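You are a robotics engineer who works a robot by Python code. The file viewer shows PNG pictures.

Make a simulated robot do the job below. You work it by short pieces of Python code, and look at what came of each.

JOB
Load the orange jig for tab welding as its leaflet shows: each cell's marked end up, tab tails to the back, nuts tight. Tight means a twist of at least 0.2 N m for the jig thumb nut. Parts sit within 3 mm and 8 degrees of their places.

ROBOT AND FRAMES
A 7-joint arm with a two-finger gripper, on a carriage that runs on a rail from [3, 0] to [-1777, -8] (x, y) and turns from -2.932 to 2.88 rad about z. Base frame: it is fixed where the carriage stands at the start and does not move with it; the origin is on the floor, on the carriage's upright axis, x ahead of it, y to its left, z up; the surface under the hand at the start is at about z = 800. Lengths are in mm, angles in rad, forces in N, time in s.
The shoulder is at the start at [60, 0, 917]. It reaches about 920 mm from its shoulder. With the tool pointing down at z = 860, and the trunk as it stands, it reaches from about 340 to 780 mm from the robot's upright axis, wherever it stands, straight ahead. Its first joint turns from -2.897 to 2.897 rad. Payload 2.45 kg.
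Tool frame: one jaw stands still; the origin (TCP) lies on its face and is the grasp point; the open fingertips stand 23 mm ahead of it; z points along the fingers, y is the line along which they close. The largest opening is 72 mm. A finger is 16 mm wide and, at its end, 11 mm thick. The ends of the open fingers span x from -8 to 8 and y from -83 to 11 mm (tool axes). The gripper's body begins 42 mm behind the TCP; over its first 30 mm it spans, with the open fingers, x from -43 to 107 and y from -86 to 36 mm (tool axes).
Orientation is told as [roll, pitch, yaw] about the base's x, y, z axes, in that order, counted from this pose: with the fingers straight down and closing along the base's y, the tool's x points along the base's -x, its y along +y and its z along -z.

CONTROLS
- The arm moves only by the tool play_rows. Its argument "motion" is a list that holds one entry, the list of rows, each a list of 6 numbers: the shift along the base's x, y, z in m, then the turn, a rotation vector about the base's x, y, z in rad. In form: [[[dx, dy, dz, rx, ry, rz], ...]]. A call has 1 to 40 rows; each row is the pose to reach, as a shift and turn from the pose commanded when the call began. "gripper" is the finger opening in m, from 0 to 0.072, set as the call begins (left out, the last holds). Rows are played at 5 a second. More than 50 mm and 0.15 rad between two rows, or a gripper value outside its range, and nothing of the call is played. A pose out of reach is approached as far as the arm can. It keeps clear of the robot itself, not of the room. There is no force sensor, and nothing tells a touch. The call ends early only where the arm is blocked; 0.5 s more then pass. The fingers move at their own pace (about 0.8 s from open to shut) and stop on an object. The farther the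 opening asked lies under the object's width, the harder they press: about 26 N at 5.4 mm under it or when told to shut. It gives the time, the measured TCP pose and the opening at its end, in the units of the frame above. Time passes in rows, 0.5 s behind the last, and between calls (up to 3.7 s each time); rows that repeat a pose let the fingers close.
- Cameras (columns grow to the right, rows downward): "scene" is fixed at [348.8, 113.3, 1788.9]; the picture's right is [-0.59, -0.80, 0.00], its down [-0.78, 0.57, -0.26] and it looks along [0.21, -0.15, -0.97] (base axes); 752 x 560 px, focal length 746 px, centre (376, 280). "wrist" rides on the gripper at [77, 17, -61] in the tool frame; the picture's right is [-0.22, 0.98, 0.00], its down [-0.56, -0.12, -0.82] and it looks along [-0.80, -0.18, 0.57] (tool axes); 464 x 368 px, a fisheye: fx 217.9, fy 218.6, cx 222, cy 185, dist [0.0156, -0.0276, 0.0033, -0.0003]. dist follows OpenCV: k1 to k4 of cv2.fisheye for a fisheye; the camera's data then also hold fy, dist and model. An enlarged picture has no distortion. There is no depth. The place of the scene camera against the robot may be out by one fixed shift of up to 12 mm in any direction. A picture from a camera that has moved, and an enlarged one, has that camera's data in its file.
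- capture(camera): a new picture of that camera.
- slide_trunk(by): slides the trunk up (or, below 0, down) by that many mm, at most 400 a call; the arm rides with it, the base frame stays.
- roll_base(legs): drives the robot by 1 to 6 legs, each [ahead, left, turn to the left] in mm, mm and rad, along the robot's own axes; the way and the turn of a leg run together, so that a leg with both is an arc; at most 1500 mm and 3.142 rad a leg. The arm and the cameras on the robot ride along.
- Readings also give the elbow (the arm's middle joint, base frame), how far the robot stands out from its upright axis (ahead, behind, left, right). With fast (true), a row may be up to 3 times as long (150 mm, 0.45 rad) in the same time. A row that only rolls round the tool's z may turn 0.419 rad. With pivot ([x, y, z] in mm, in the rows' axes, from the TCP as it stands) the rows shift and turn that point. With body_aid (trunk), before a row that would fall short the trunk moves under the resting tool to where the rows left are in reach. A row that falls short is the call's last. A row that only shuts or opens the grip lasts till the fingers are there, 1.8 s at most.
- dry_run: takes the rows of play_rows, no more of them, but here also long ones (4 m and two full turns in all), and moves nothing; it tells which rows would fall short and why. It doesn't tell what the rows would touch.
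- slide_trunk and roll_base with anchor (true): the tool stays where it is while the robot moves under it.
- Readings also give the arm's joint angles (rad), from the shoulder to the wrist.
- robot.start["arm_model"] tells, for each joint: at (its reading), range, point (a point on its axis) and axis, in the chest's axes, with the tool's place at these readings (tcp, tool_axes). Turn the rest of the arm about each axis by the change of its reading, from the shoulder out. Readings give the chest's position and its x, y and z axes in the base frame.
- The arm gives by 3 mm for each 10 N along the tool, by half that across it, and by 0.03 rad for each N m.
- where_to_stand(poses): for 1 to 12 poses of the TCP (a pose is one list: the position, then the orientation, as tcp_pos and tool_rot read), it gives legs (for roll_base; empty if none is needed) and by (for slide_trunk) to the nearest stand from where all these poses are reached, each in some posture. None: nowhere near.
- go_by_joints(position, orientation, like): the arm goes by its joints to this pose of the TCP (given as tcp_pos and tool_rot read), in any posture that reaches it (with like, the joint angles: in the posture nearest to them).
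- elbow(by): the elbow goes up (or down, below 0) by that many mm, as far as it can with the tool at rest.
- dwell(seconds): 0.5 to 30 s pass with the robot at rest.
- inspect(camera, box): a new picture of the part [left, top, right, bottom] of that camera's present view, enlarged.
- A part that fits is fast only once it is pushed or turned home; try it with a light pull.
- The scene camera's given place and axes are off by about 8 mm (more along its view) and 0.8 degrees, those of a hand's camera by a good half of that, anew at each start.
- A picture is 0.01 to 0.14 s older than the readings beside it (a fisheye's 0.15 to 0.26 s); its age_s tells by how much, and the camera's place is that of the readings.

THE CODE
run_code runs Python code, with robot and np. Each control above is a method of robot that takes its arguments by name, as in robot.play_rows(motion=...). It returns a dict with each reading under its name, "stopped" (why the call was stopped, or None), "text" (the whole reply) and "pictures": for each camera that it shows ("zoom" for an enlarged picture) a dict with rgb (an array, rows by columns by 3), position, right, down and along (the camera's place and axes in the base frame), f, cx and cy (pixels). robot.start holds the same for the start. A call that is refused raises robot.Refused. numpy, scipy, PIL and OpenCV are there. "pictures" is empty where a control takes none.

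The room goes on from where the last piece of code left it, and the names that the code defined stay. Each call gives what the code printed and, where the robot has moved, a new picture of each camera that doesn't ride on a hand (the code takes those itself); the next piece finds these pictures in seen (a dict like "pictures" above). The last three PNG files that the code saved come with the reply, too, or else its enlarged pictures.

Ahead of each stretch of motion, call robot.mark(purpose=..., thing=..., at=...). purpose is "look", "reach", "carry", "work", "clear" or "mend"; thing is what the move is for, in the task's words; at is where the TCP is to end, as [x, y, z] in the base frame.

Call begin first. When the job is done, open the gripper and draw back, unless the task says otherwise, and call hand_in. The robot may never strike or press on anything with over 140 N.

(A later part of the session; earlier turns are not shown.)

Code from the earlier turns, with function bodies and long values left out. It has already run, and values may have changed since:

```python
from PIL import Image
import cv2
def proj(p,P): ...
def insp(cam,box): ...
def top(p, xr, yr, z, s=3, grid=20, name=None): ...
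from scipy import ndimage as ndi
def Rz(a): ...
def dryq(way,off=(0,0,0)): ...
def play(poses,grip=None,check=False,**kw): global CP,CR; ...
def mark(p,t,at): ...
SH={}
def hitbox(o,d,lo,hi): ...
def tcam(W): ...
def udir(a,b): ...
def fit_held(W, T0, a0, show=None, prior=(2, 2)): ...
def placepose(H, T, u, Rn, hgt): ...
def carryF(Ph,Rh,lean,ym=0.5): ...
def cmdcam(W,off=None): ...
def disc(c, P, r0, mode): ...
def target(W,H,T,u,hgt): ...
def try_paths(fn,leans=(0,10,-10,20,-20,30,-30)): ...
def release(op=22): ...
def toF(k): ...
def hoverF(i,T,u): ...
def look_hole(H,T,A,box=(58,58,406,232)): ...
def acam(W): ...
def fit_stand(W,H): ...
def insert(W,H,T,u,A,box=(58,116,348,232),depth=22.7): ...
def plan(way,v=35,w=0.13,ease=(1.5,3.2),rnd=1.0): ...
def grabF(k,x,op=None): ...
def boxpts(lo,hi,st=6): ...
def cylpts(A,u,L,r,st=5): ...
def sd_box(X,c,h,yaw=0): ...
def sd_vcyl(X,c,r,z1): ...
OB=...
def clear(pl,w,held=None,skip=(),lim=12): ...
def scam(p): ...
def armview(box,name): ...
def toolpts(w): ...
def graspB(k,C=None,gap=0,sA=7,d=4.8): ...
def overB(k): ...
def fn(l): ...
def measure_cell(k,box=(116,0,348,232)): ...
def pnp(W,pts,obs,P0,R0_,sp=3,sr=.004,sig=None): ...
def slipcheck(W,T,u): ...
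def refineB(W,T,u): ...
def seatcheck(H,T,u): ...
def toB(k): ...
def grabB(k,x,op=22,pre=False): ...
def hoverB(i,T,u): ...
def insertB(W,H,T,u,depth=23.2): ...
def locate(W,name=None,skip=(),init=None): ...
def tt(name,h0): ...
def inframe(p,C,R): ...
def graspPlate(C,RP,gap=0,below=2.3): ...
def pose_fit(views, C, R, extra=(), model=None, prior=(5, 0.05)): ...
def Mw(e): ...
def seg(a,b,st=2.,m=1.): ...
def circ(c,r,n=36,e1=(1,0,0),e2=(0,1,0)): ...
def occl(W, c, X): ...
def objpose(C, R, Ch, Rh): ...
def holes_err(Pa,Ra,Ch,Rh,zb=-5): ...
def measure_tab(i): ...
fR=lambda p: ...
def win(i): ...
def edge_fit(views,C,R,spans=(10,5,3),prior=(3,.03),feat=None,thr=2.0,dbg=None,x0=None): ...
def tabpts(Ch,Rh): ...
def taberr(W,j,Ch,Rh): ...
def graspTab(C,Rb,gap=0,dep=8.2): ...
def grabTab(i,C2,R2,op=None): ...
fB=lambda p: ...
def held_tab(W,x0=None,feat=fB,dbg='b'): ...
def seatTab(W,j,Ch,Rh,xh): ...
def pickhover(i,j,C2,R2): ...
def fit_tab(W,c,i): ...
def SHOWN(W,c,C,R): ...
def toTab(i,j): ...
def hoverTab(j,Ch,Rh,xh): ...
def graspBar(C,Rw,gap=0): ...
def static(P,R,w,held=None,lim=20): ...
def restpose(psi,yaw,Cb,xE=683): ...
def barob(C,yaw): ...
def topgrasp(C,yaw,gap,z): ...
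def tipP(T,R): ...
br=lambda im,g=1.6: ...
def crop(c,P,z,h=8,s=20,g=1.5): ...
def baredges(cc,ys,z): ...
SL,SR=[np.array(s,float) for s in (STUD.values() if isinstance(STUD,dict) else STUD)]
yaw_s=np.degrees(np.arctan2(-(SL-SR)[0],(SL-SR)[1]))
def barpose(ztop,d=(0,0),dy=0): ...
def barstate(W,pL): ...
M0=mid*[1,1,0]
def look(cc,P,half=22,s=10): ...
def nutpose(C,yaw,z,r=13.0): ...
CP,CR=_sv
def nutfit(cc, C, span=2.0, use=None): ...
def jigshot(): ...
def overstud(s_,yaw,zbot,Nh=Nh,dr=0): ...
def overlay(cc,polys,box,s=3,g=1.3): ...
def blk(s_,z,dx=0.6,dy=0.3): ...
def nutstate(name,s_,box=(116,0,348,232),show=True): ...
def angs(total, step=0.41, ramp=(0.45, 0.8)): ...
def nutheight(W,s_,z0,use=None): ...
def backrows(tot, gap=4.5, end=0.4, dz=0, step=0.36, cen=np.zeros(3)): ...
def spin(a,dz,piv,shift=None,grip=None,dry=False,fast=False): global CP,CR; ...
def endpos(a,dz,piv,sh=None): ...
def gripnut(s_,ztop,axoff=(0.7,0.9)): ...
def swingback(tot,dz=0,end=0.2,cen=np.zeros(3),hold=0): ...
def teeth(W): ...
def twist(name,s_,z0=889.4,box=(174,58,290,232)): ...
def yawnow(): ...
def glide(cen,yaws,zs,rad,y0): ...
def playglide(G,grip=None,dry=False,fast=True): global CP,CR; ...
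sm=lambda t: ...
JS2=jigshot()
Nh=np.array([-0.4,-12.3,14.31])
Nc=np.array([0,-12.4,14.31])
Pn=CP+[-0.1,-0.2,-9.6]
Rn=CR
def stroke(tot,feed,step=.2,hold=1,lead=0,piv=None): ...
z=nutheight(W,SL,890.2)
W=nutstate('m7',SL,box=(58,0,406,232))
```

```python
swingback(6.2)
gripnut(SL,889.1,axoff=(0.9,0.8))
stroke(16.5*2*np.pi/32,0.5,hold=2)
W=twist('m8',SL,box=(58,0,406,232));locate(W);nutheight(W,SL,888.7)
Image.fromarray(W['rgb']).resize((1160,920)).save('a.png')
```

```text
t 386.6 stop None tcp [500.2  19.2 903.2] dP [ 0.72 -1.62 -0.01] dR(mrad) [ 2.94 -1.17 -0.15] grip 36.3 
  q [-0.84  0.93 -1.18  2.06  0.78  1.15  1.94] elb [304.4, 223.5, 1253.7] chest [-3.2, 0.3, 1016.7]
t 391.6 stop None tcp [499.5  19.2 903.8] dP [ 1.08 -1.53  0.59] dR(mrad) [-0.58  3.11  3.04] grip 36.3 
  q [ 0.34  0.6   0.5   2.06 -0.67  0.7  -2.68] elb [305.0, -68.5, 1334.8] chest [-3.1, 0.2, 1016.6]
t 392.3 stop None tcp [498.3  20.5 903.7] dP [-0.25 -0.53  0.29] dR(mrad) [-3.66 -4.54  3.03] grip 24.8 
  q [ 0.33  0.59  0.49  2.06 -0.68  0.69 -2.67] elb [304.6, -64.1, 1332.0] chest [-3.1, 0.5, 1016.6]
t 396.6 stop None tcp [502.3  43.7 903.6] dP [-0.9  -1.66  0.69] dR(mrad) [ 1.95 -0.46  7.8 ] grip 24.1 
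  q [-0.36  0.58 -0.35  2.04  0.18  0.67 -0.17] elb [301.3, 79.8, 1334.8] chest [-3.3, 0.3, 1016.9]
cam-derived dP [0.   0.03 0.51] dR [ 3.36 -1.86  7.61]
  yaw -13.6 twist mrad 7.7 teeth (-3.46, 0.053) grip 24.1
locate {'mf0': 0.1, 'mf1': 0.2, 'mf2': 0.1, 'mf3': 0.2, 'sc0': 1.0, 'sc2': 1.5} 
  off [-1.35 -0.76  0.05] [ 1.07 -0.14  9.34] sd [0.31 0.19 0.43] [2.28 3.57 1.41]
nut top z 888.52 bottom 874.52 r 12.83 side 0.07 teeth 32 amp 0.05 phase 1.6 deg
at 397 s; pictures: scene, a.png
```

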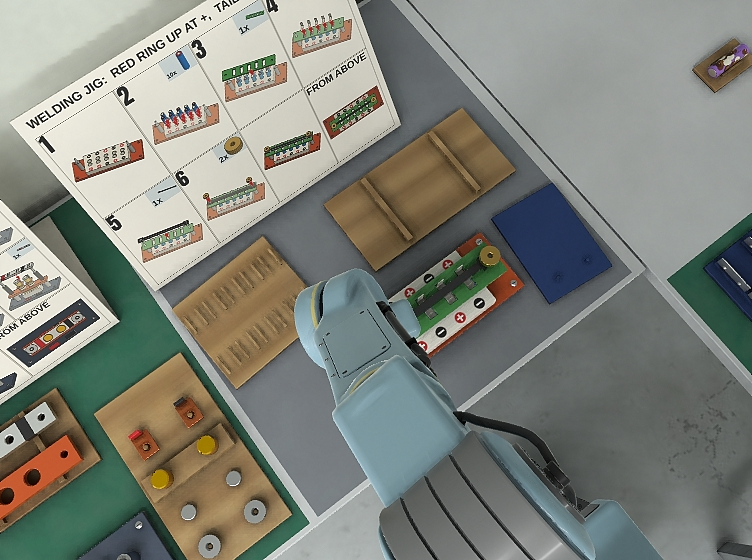

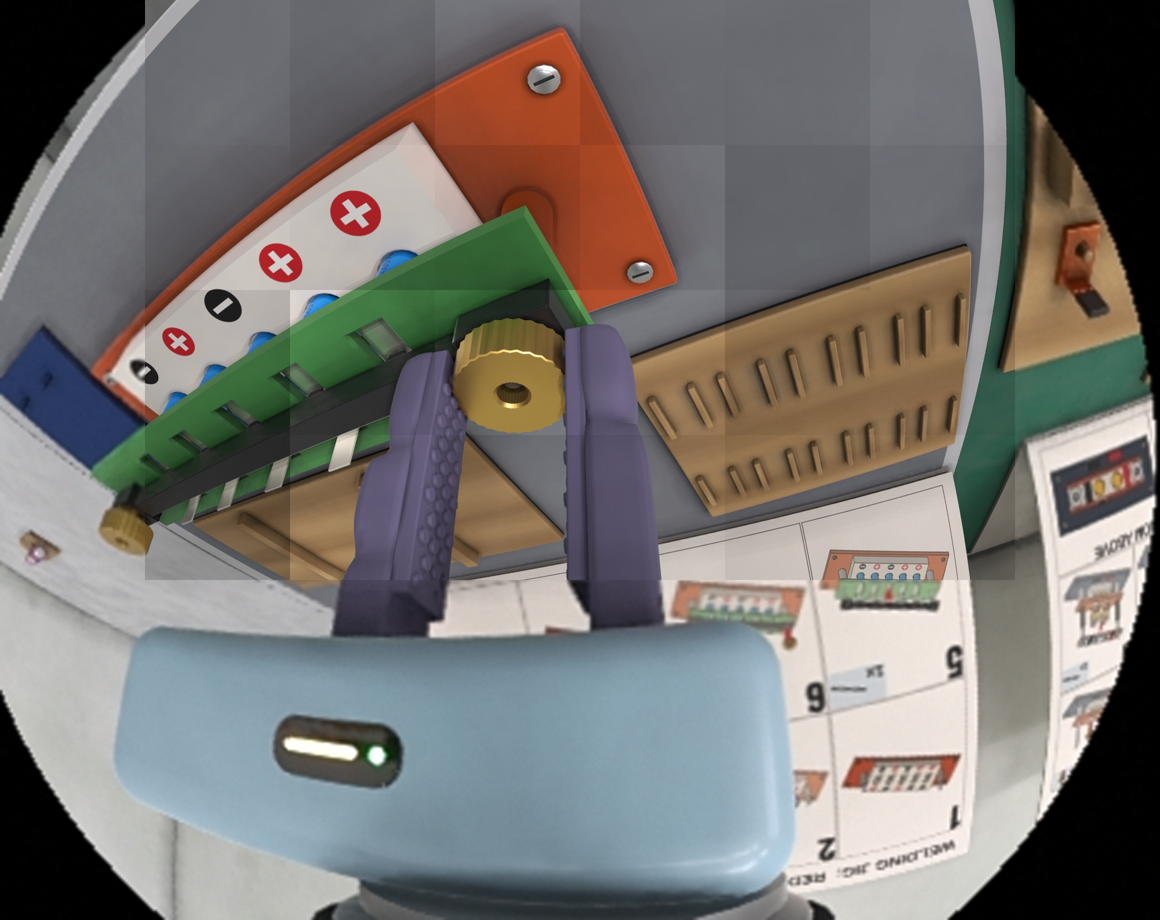

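```python
stroke(2.5*2*np.pi/32,0.03,step=0.12,hold=2) if False else None
T_=2.5*2*np.pi/32;a=np.array([.15,.4,.65,.87,1,1,1])*T_;piv=CR@Nc
mark('work','thumb nut',endpos(-a,0*a,piv));spin(-a,0*a,piv)
W=twist('m9',SL,box=(58,0,406,232));locate(W);nutheight(W,SL,888.5)
Image.fromarray(np.hstack([top(inframe(acam(SH[n]),SL*[1,1,0],np.eye(3)),(-18,18),(-18,18),888.5,s=14,grid=0) for n in('m8','m9')])).save('b.png')
```

```text
t 398.1 stop None tcp [508.1  42.  903.8] dP [-0.43 -0.56  0.89] dR(mrad) [-2.82 -0.17  4.67] grip 24.2 
  q [-0.48  0.62 -0.51  2.02  0.32  0.72  0.17] elb [300.5, 104.4, 1327.3] chest [-2.9, -0.3, 1019.6]
cam-derived dP [ 0.43 -0.16 -0.04] dR [-0.98 -2.25  4.65]
  yaw -41.7 twist mrad 4.7 teeth (2.59, 0.073) grip 24.2
locate {'mf0': 0.2, 'mf1': 0.1, 'mf2': 0.3, 'mf3': 0.2, 'mf4': 0.2, 'sc0': 0.2, 'sc2': 1.7} 
  off [-1.94  0.31  0.33] [-2.4   0.3   5.92] sd [0.3  0.25 0.45] [1.97 3.6  1.08]
nut top z 888.62 bottom 874.62 r 12.82 side 0.04 teeth 32 amp 0.06 phase 1.0 deg
at 398 s; pictures: scene, b.png
```

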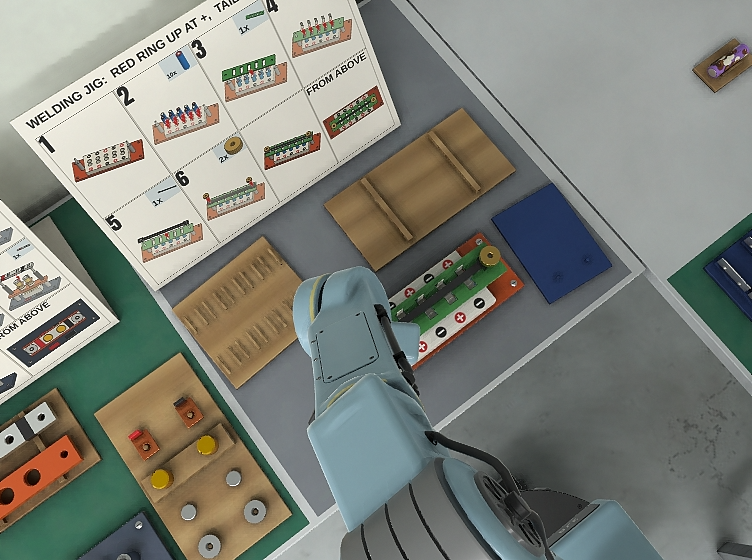

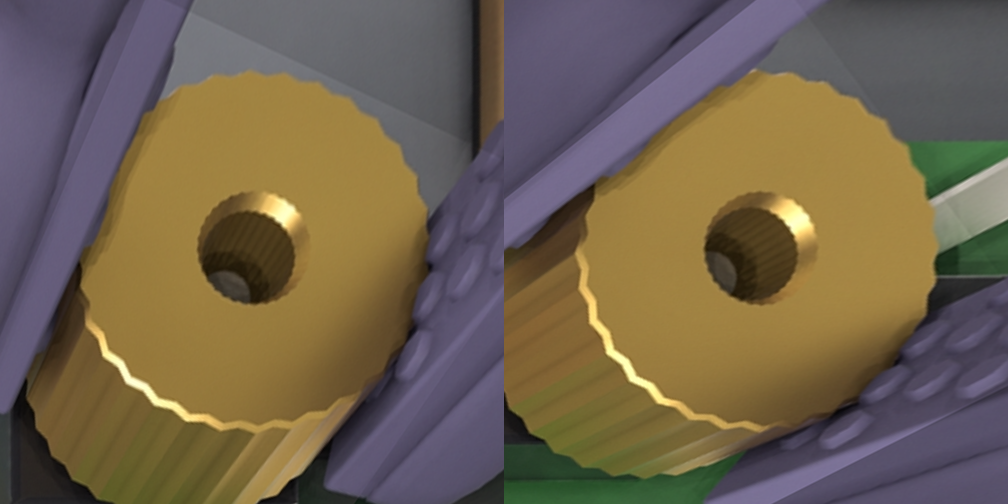

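```python
a=np.array([.025,.05]);piv=CR@Nc
mark('work','thumb nut',endpos(-a,0*a,piv));spin(-a,0*a,piv)
W=twist('m10',SL,box=(58,0,406,232));locate(W);nutheight(W,SL,888.5)
Image.fromarray(np.hstack([top(inframe(acam(SH[n]),SL*[1,1,0],np.eye(3)),(-18,18),(-18,18),888.5,s=14,grid=0) for n in('m9','m10')])).save('b.png')
```

```text
t 398.8 stop None tcp [508.3  41.9 903.8] dP [-0.69 -0.23  0.89] dR(mrad) [0.65 4.96 7.68] grip 24.0 
  q [-0.48  0.63 -0.52  2.02  0.33  0.74  0.19] elb [302.4, 106.6, 1327.6] chest [-3.0, -0.2, 1019.5]
cam-derived dP [ 0.17  0.07 -0.78] dR [4.77 5.85 6.72]
  yaw -44.6 twist mrad 7.2 teeth (1.21, 0.072) grip 24.0
locate {'mf0': 0.2, 'mf1': 0.1, 'mf2': 0.3, 'mf3': 0.1, 'mf4': 0.2, 'sc0': 0.8, 'sc2': 2.0} 
  off [-2.33  0.46  0.27] [ 1.04  4.27 29.75] sd [0.3  0.25 0.45] [1.98 3.67 1.11]
nut top z 888.57 bottom 874.57 r 12.84 side 0.15 teeth 32 amp 0.07 phase 1.0 deg
at 399 s; pictures: scene, b.png
```

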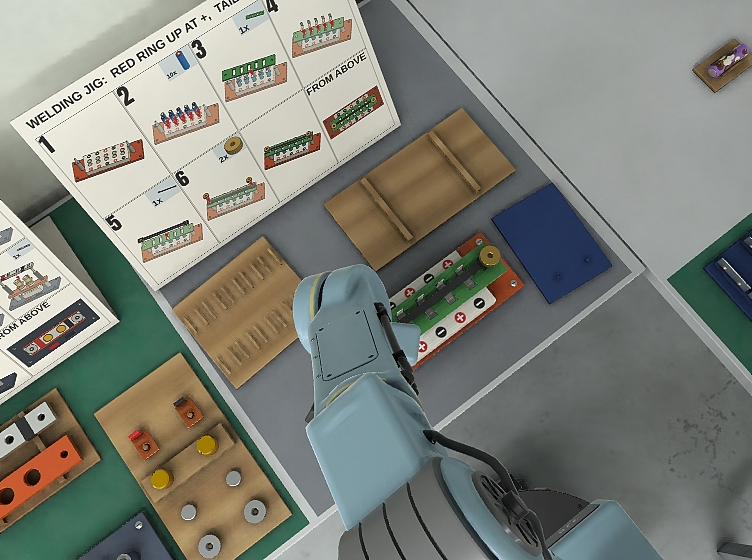

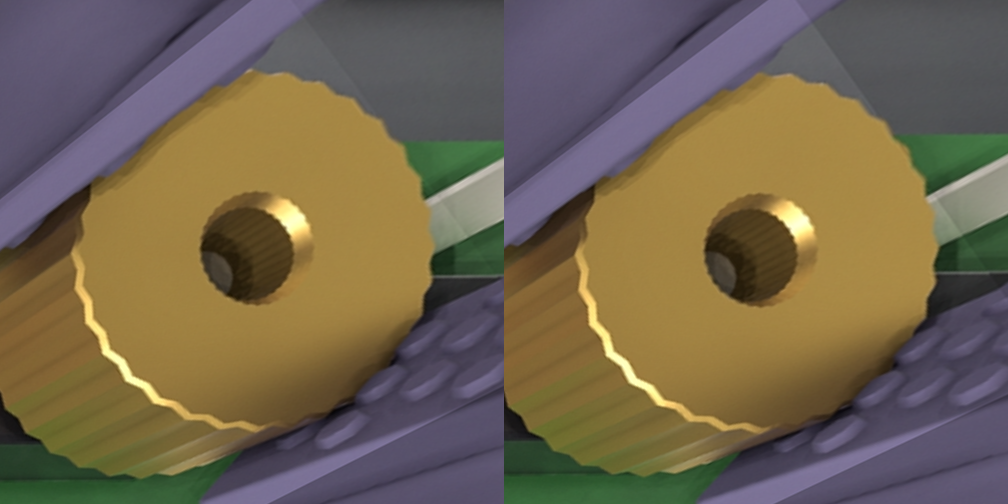

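```python
P0=CP.copy()
mark('work','thumb nut',P0+[0,0,7])
play([(P0+[0,0,z],CR) for z in(2.5,5,7,7,7)])
W=twist('m11',SL,box=(58,0,406,232));locate(W);nutheight(W,SL,888.5)
print('hand z before/after',SH['m10']['act'][0][2],W['act'][0][2],'commanded',P0[2],CP[2])
Image.fromarray(np.hstack([br(SH[n]['rgb'][450:950,800:1300],1.2) for n in('m10','m11')])).save('a.png')
```

```text
t 399.8 stop None tcp [508.3  41.7 903.9] dP [-0.69 -0.43 -6.01] dR(mrad) [4.2  5.69 0.68] grip 24.0 
  q [-0.48  0.62 -0.52  2.02  0.33  0.74  0.2 ] elb [299.4, 103.7, 1329.0] chest [-2.4, -0.2, 1019.4]
cam-derived dP [ 0.99 -1.36 -6.86] dR [5.58 4.22 2.49]
  yaw -44.6 twist mrad 1.6 teeth (0.11, 0.068) grip 24.0
locate {'mf0': 0.1, 'mf1': 0.1, 'mf2': 0.3, 'mf3': 0.1, 'mf4': 0.2, 'sc0': 0.7, 'sc2': 1.9} 
  off [-1.98  0.03 -6.6 ] [4.48 3.53 3.83] sd [0.3  0.26 0.46] [2.01 3.63 1.08]
nut top z 888.54 bottom 874.54 r 12.84 side 0.18 teeth 32 amp 0.07 phase 0.6 deg
hand z before/after 903.1777098920968 903.3080370559435 commanded 902.9100000000001 909.9100000000001
at 400 s; pictures: scene, a.png
```

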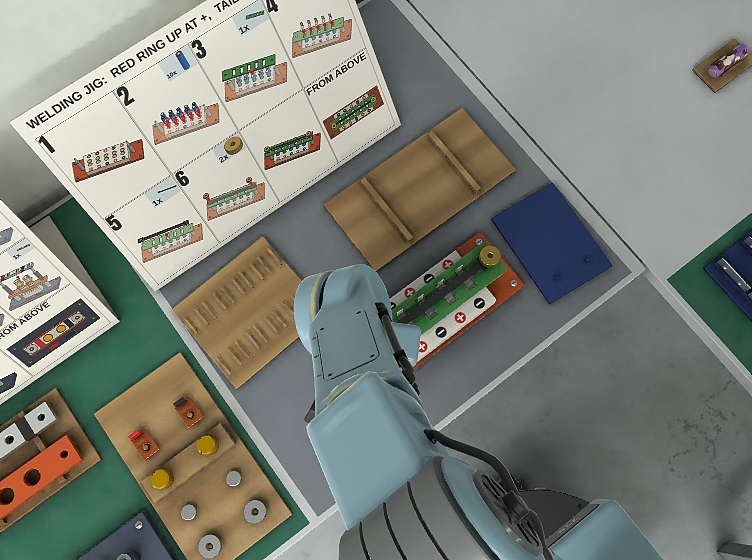

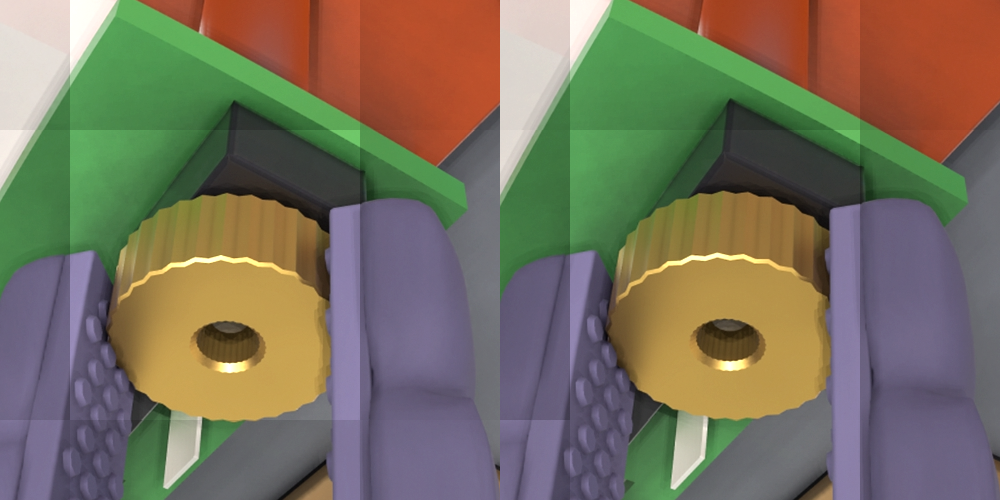

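```python
P0=CP.copy();yb=CR[:,1]
Pe=np.array([430,150,1000.])
OB['nuts']=lambda Y:np.minimum(sd_vcyl(Y,SR,13,888.7),sd_vcyl(Y,SL,13,888.7))
way=[(P0+yb*3+[0,0,3],CR,6),(P0+yb*3+[0,0,28],CR,22),(Pe,CR,35)]
pl=plan(way,ease=(1,2.5));print(dryq(pl));_=clear(pl,36)
mark('clear','thumb nut',Pe)
play([(CP,CR)],grip=40)
play(pl)
pz=scam(insp('scene',[310,215,540,415]));Image.fromarray(pz['rgb']).save('a.png')
JS3=jigshot()
Image.fromarray(np.hstack([q['rgb'] for q in JS3])).save('b.png')
```

```text
every row is in reach
clearance {('fing', 'posts'): (11.8, 0), ('fing', 'nuts'): (1.2, 0), ('fing', 'studs'): (11.8, 0)} rows 8
t 400.5 stop None tcp [510.5  42.1 910.1] dP [ 1.51 -0.03  0.19] dR(mrad) [ 1.45 -4.23  3.68] grip 40.1 
  q [-0.48  0.61 -0.53  2.02  0.32  0.74  0.2 ] elb [297.9, 106.9, 1329.6] chest [-2.8, -0.3, 1019.7]
t 402.2 stop None tcp [ 430.   148.4 1001.5] dP [ 0.  -1.6  1.5] dR(mrad) [ 2.11  2.14 -0.33] grip 40.1 
  q [-0.92  0.35 -0.66  2.11  0.07  0.91  0.6 ] elb [176.4, 121.7, 1387.3] chest [-2.8, -0.2, 1019.5]
at 402 s; pictures: scene, a.png, b.png
```

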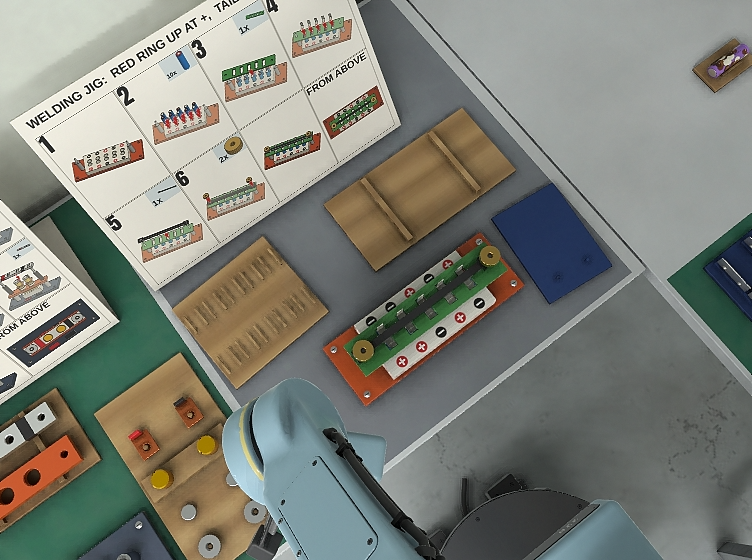

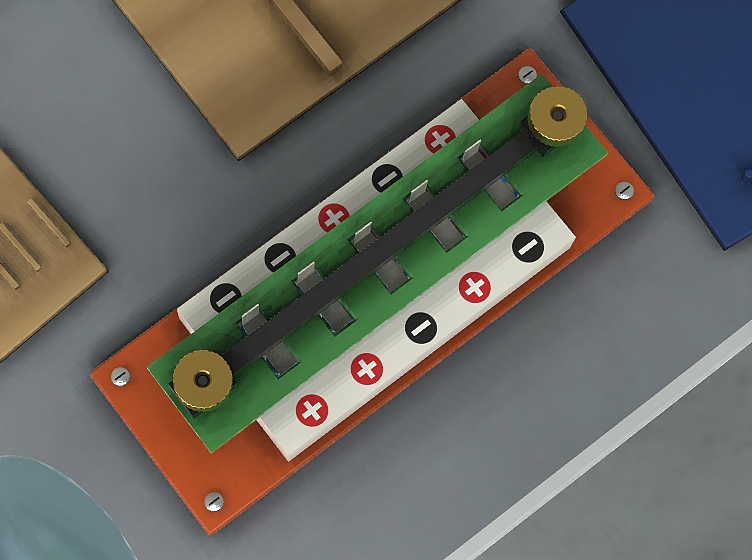

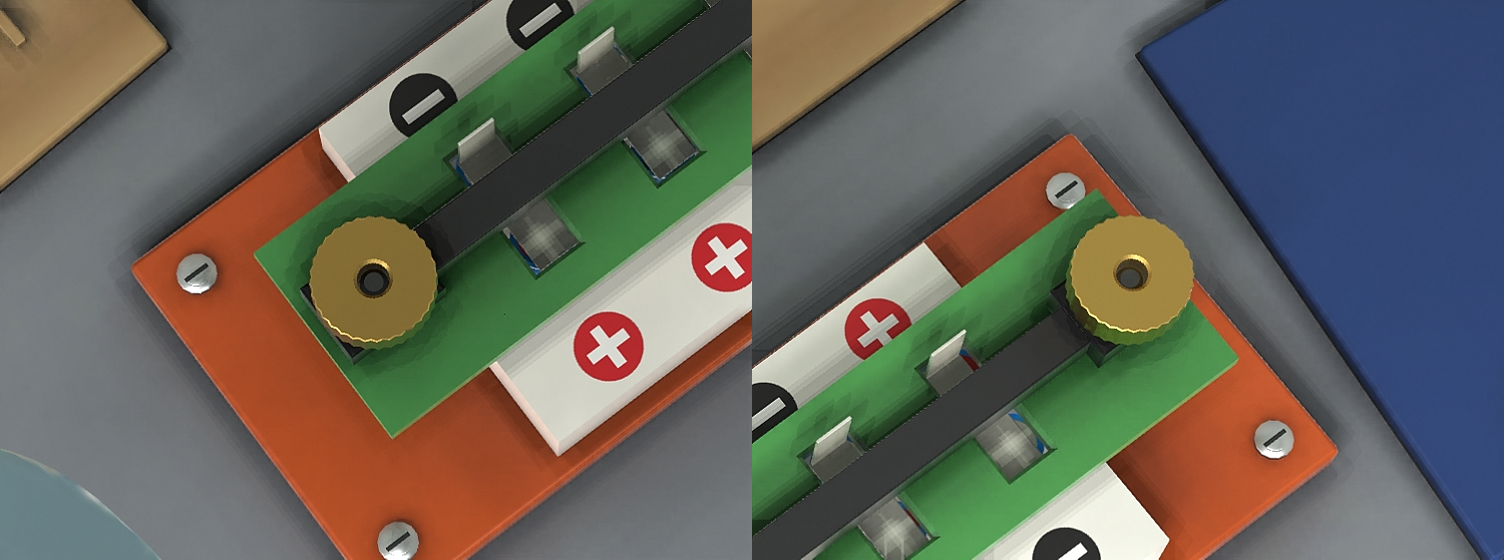

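```python
def phase(cc,s_):
    C,r_,sh=nutfit(cc,[s_[0],s_[1],888.6])
    an=np.linspace(0,2*np.pi,1440,endpoint=False);dirs=np.stack([np.cos(an),np.sin(an),0*an],1);rr=np.arange(11.9,13.6,.03)
    uv=proj(cc,C+dirs[:,None]*rr[None,:,None]).astype(np.float32)
    g=np.log(cv2.remap(cc['rgb'],uv[...,0],uv[...,1],cv2.INTER_LINEAR)[...,0].astype(float)+25)
    rad=rr[(-ndi.gaussian_filter1d(g,2,axis=1,order=1)).argmax(1)];rad=np.clip(rad-ndi.median_filter(rad,91,mode='wrap'),-.4,.4)
    F=np.mean(rad*np.exp(-32j*an));return np.round(C[:2]-s_[:2],2),round(float(np.degrees(-np.angle(F)/32)),2),round(float(abs(F)),3)
print('right after tightening',phase(JS2[1],SR),'now',phase(JS3[1],SR));print('left now',phase(JS3[0],SL))
lf=insp('scene',[305,65,405,150])['rgb']
jg=top(inframe(pz,M0,Rz(yaw_s)),(-60,60),(-140,140),865,s=2.7,grid=0)
im=np.zeros((560+jg.shape[0],max(lf.shape[1],jg.shape[1]),3),np.uint8);im[:lf.shape[0],:lf.shape[1]]=lf;im[560:,:jg.shape[1]]=jg
Image.fromarray(im).save('a.png')
now=robot.capture(camera='scene')['pictures']['scene']['rgb']
Image.fromarray(np.hstack([robot.start['pictures']['scene']['rgb'],now])).save('b.png')
```

```text
right after tightening (array([0.04, 0.14]), -3.9, 0.064) now (array([0.03, 0.12]), -3.77, 0.061)
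left now (array([0.03, 0.04]), 0.68, 0.065)
at 402 s; pictures: a.png, b.png
```

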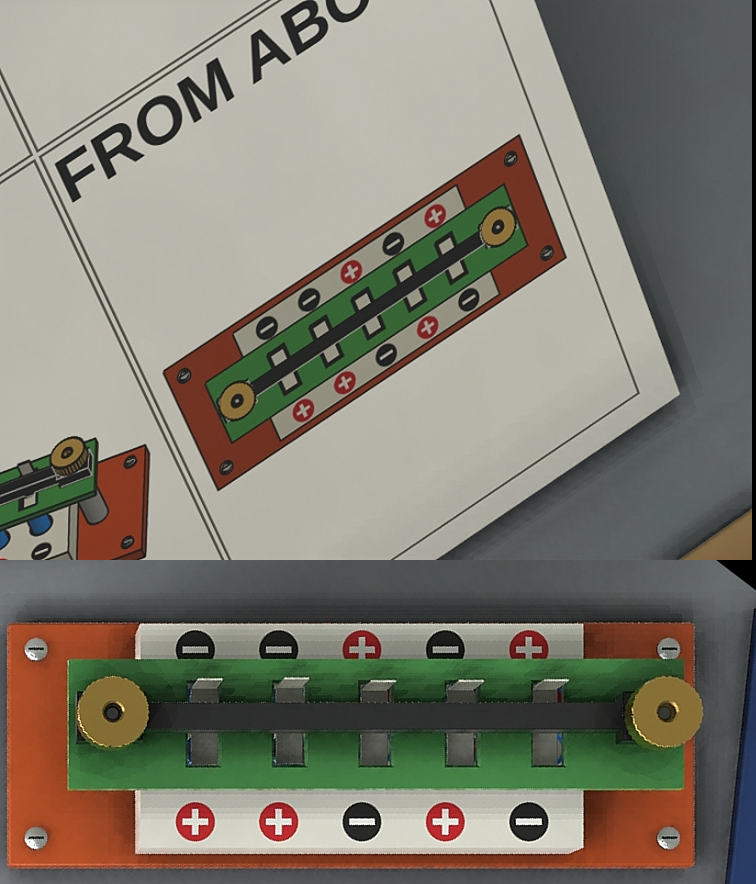

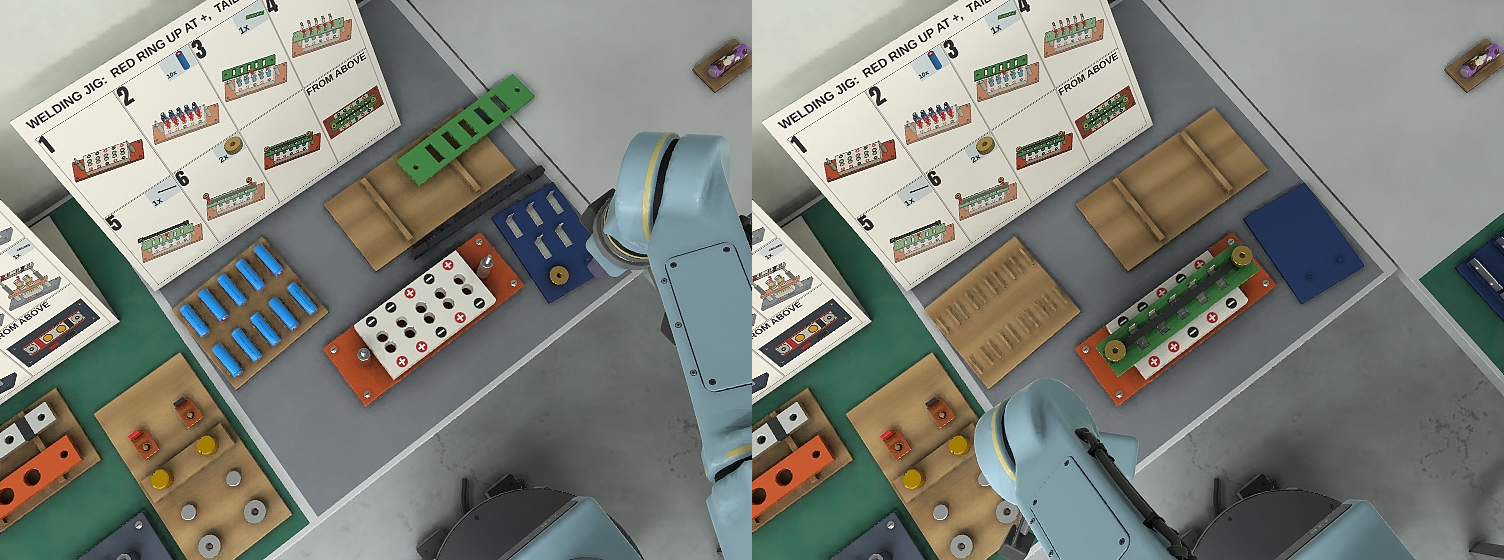

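Request:
hand_in()

```text
Handed in.
```

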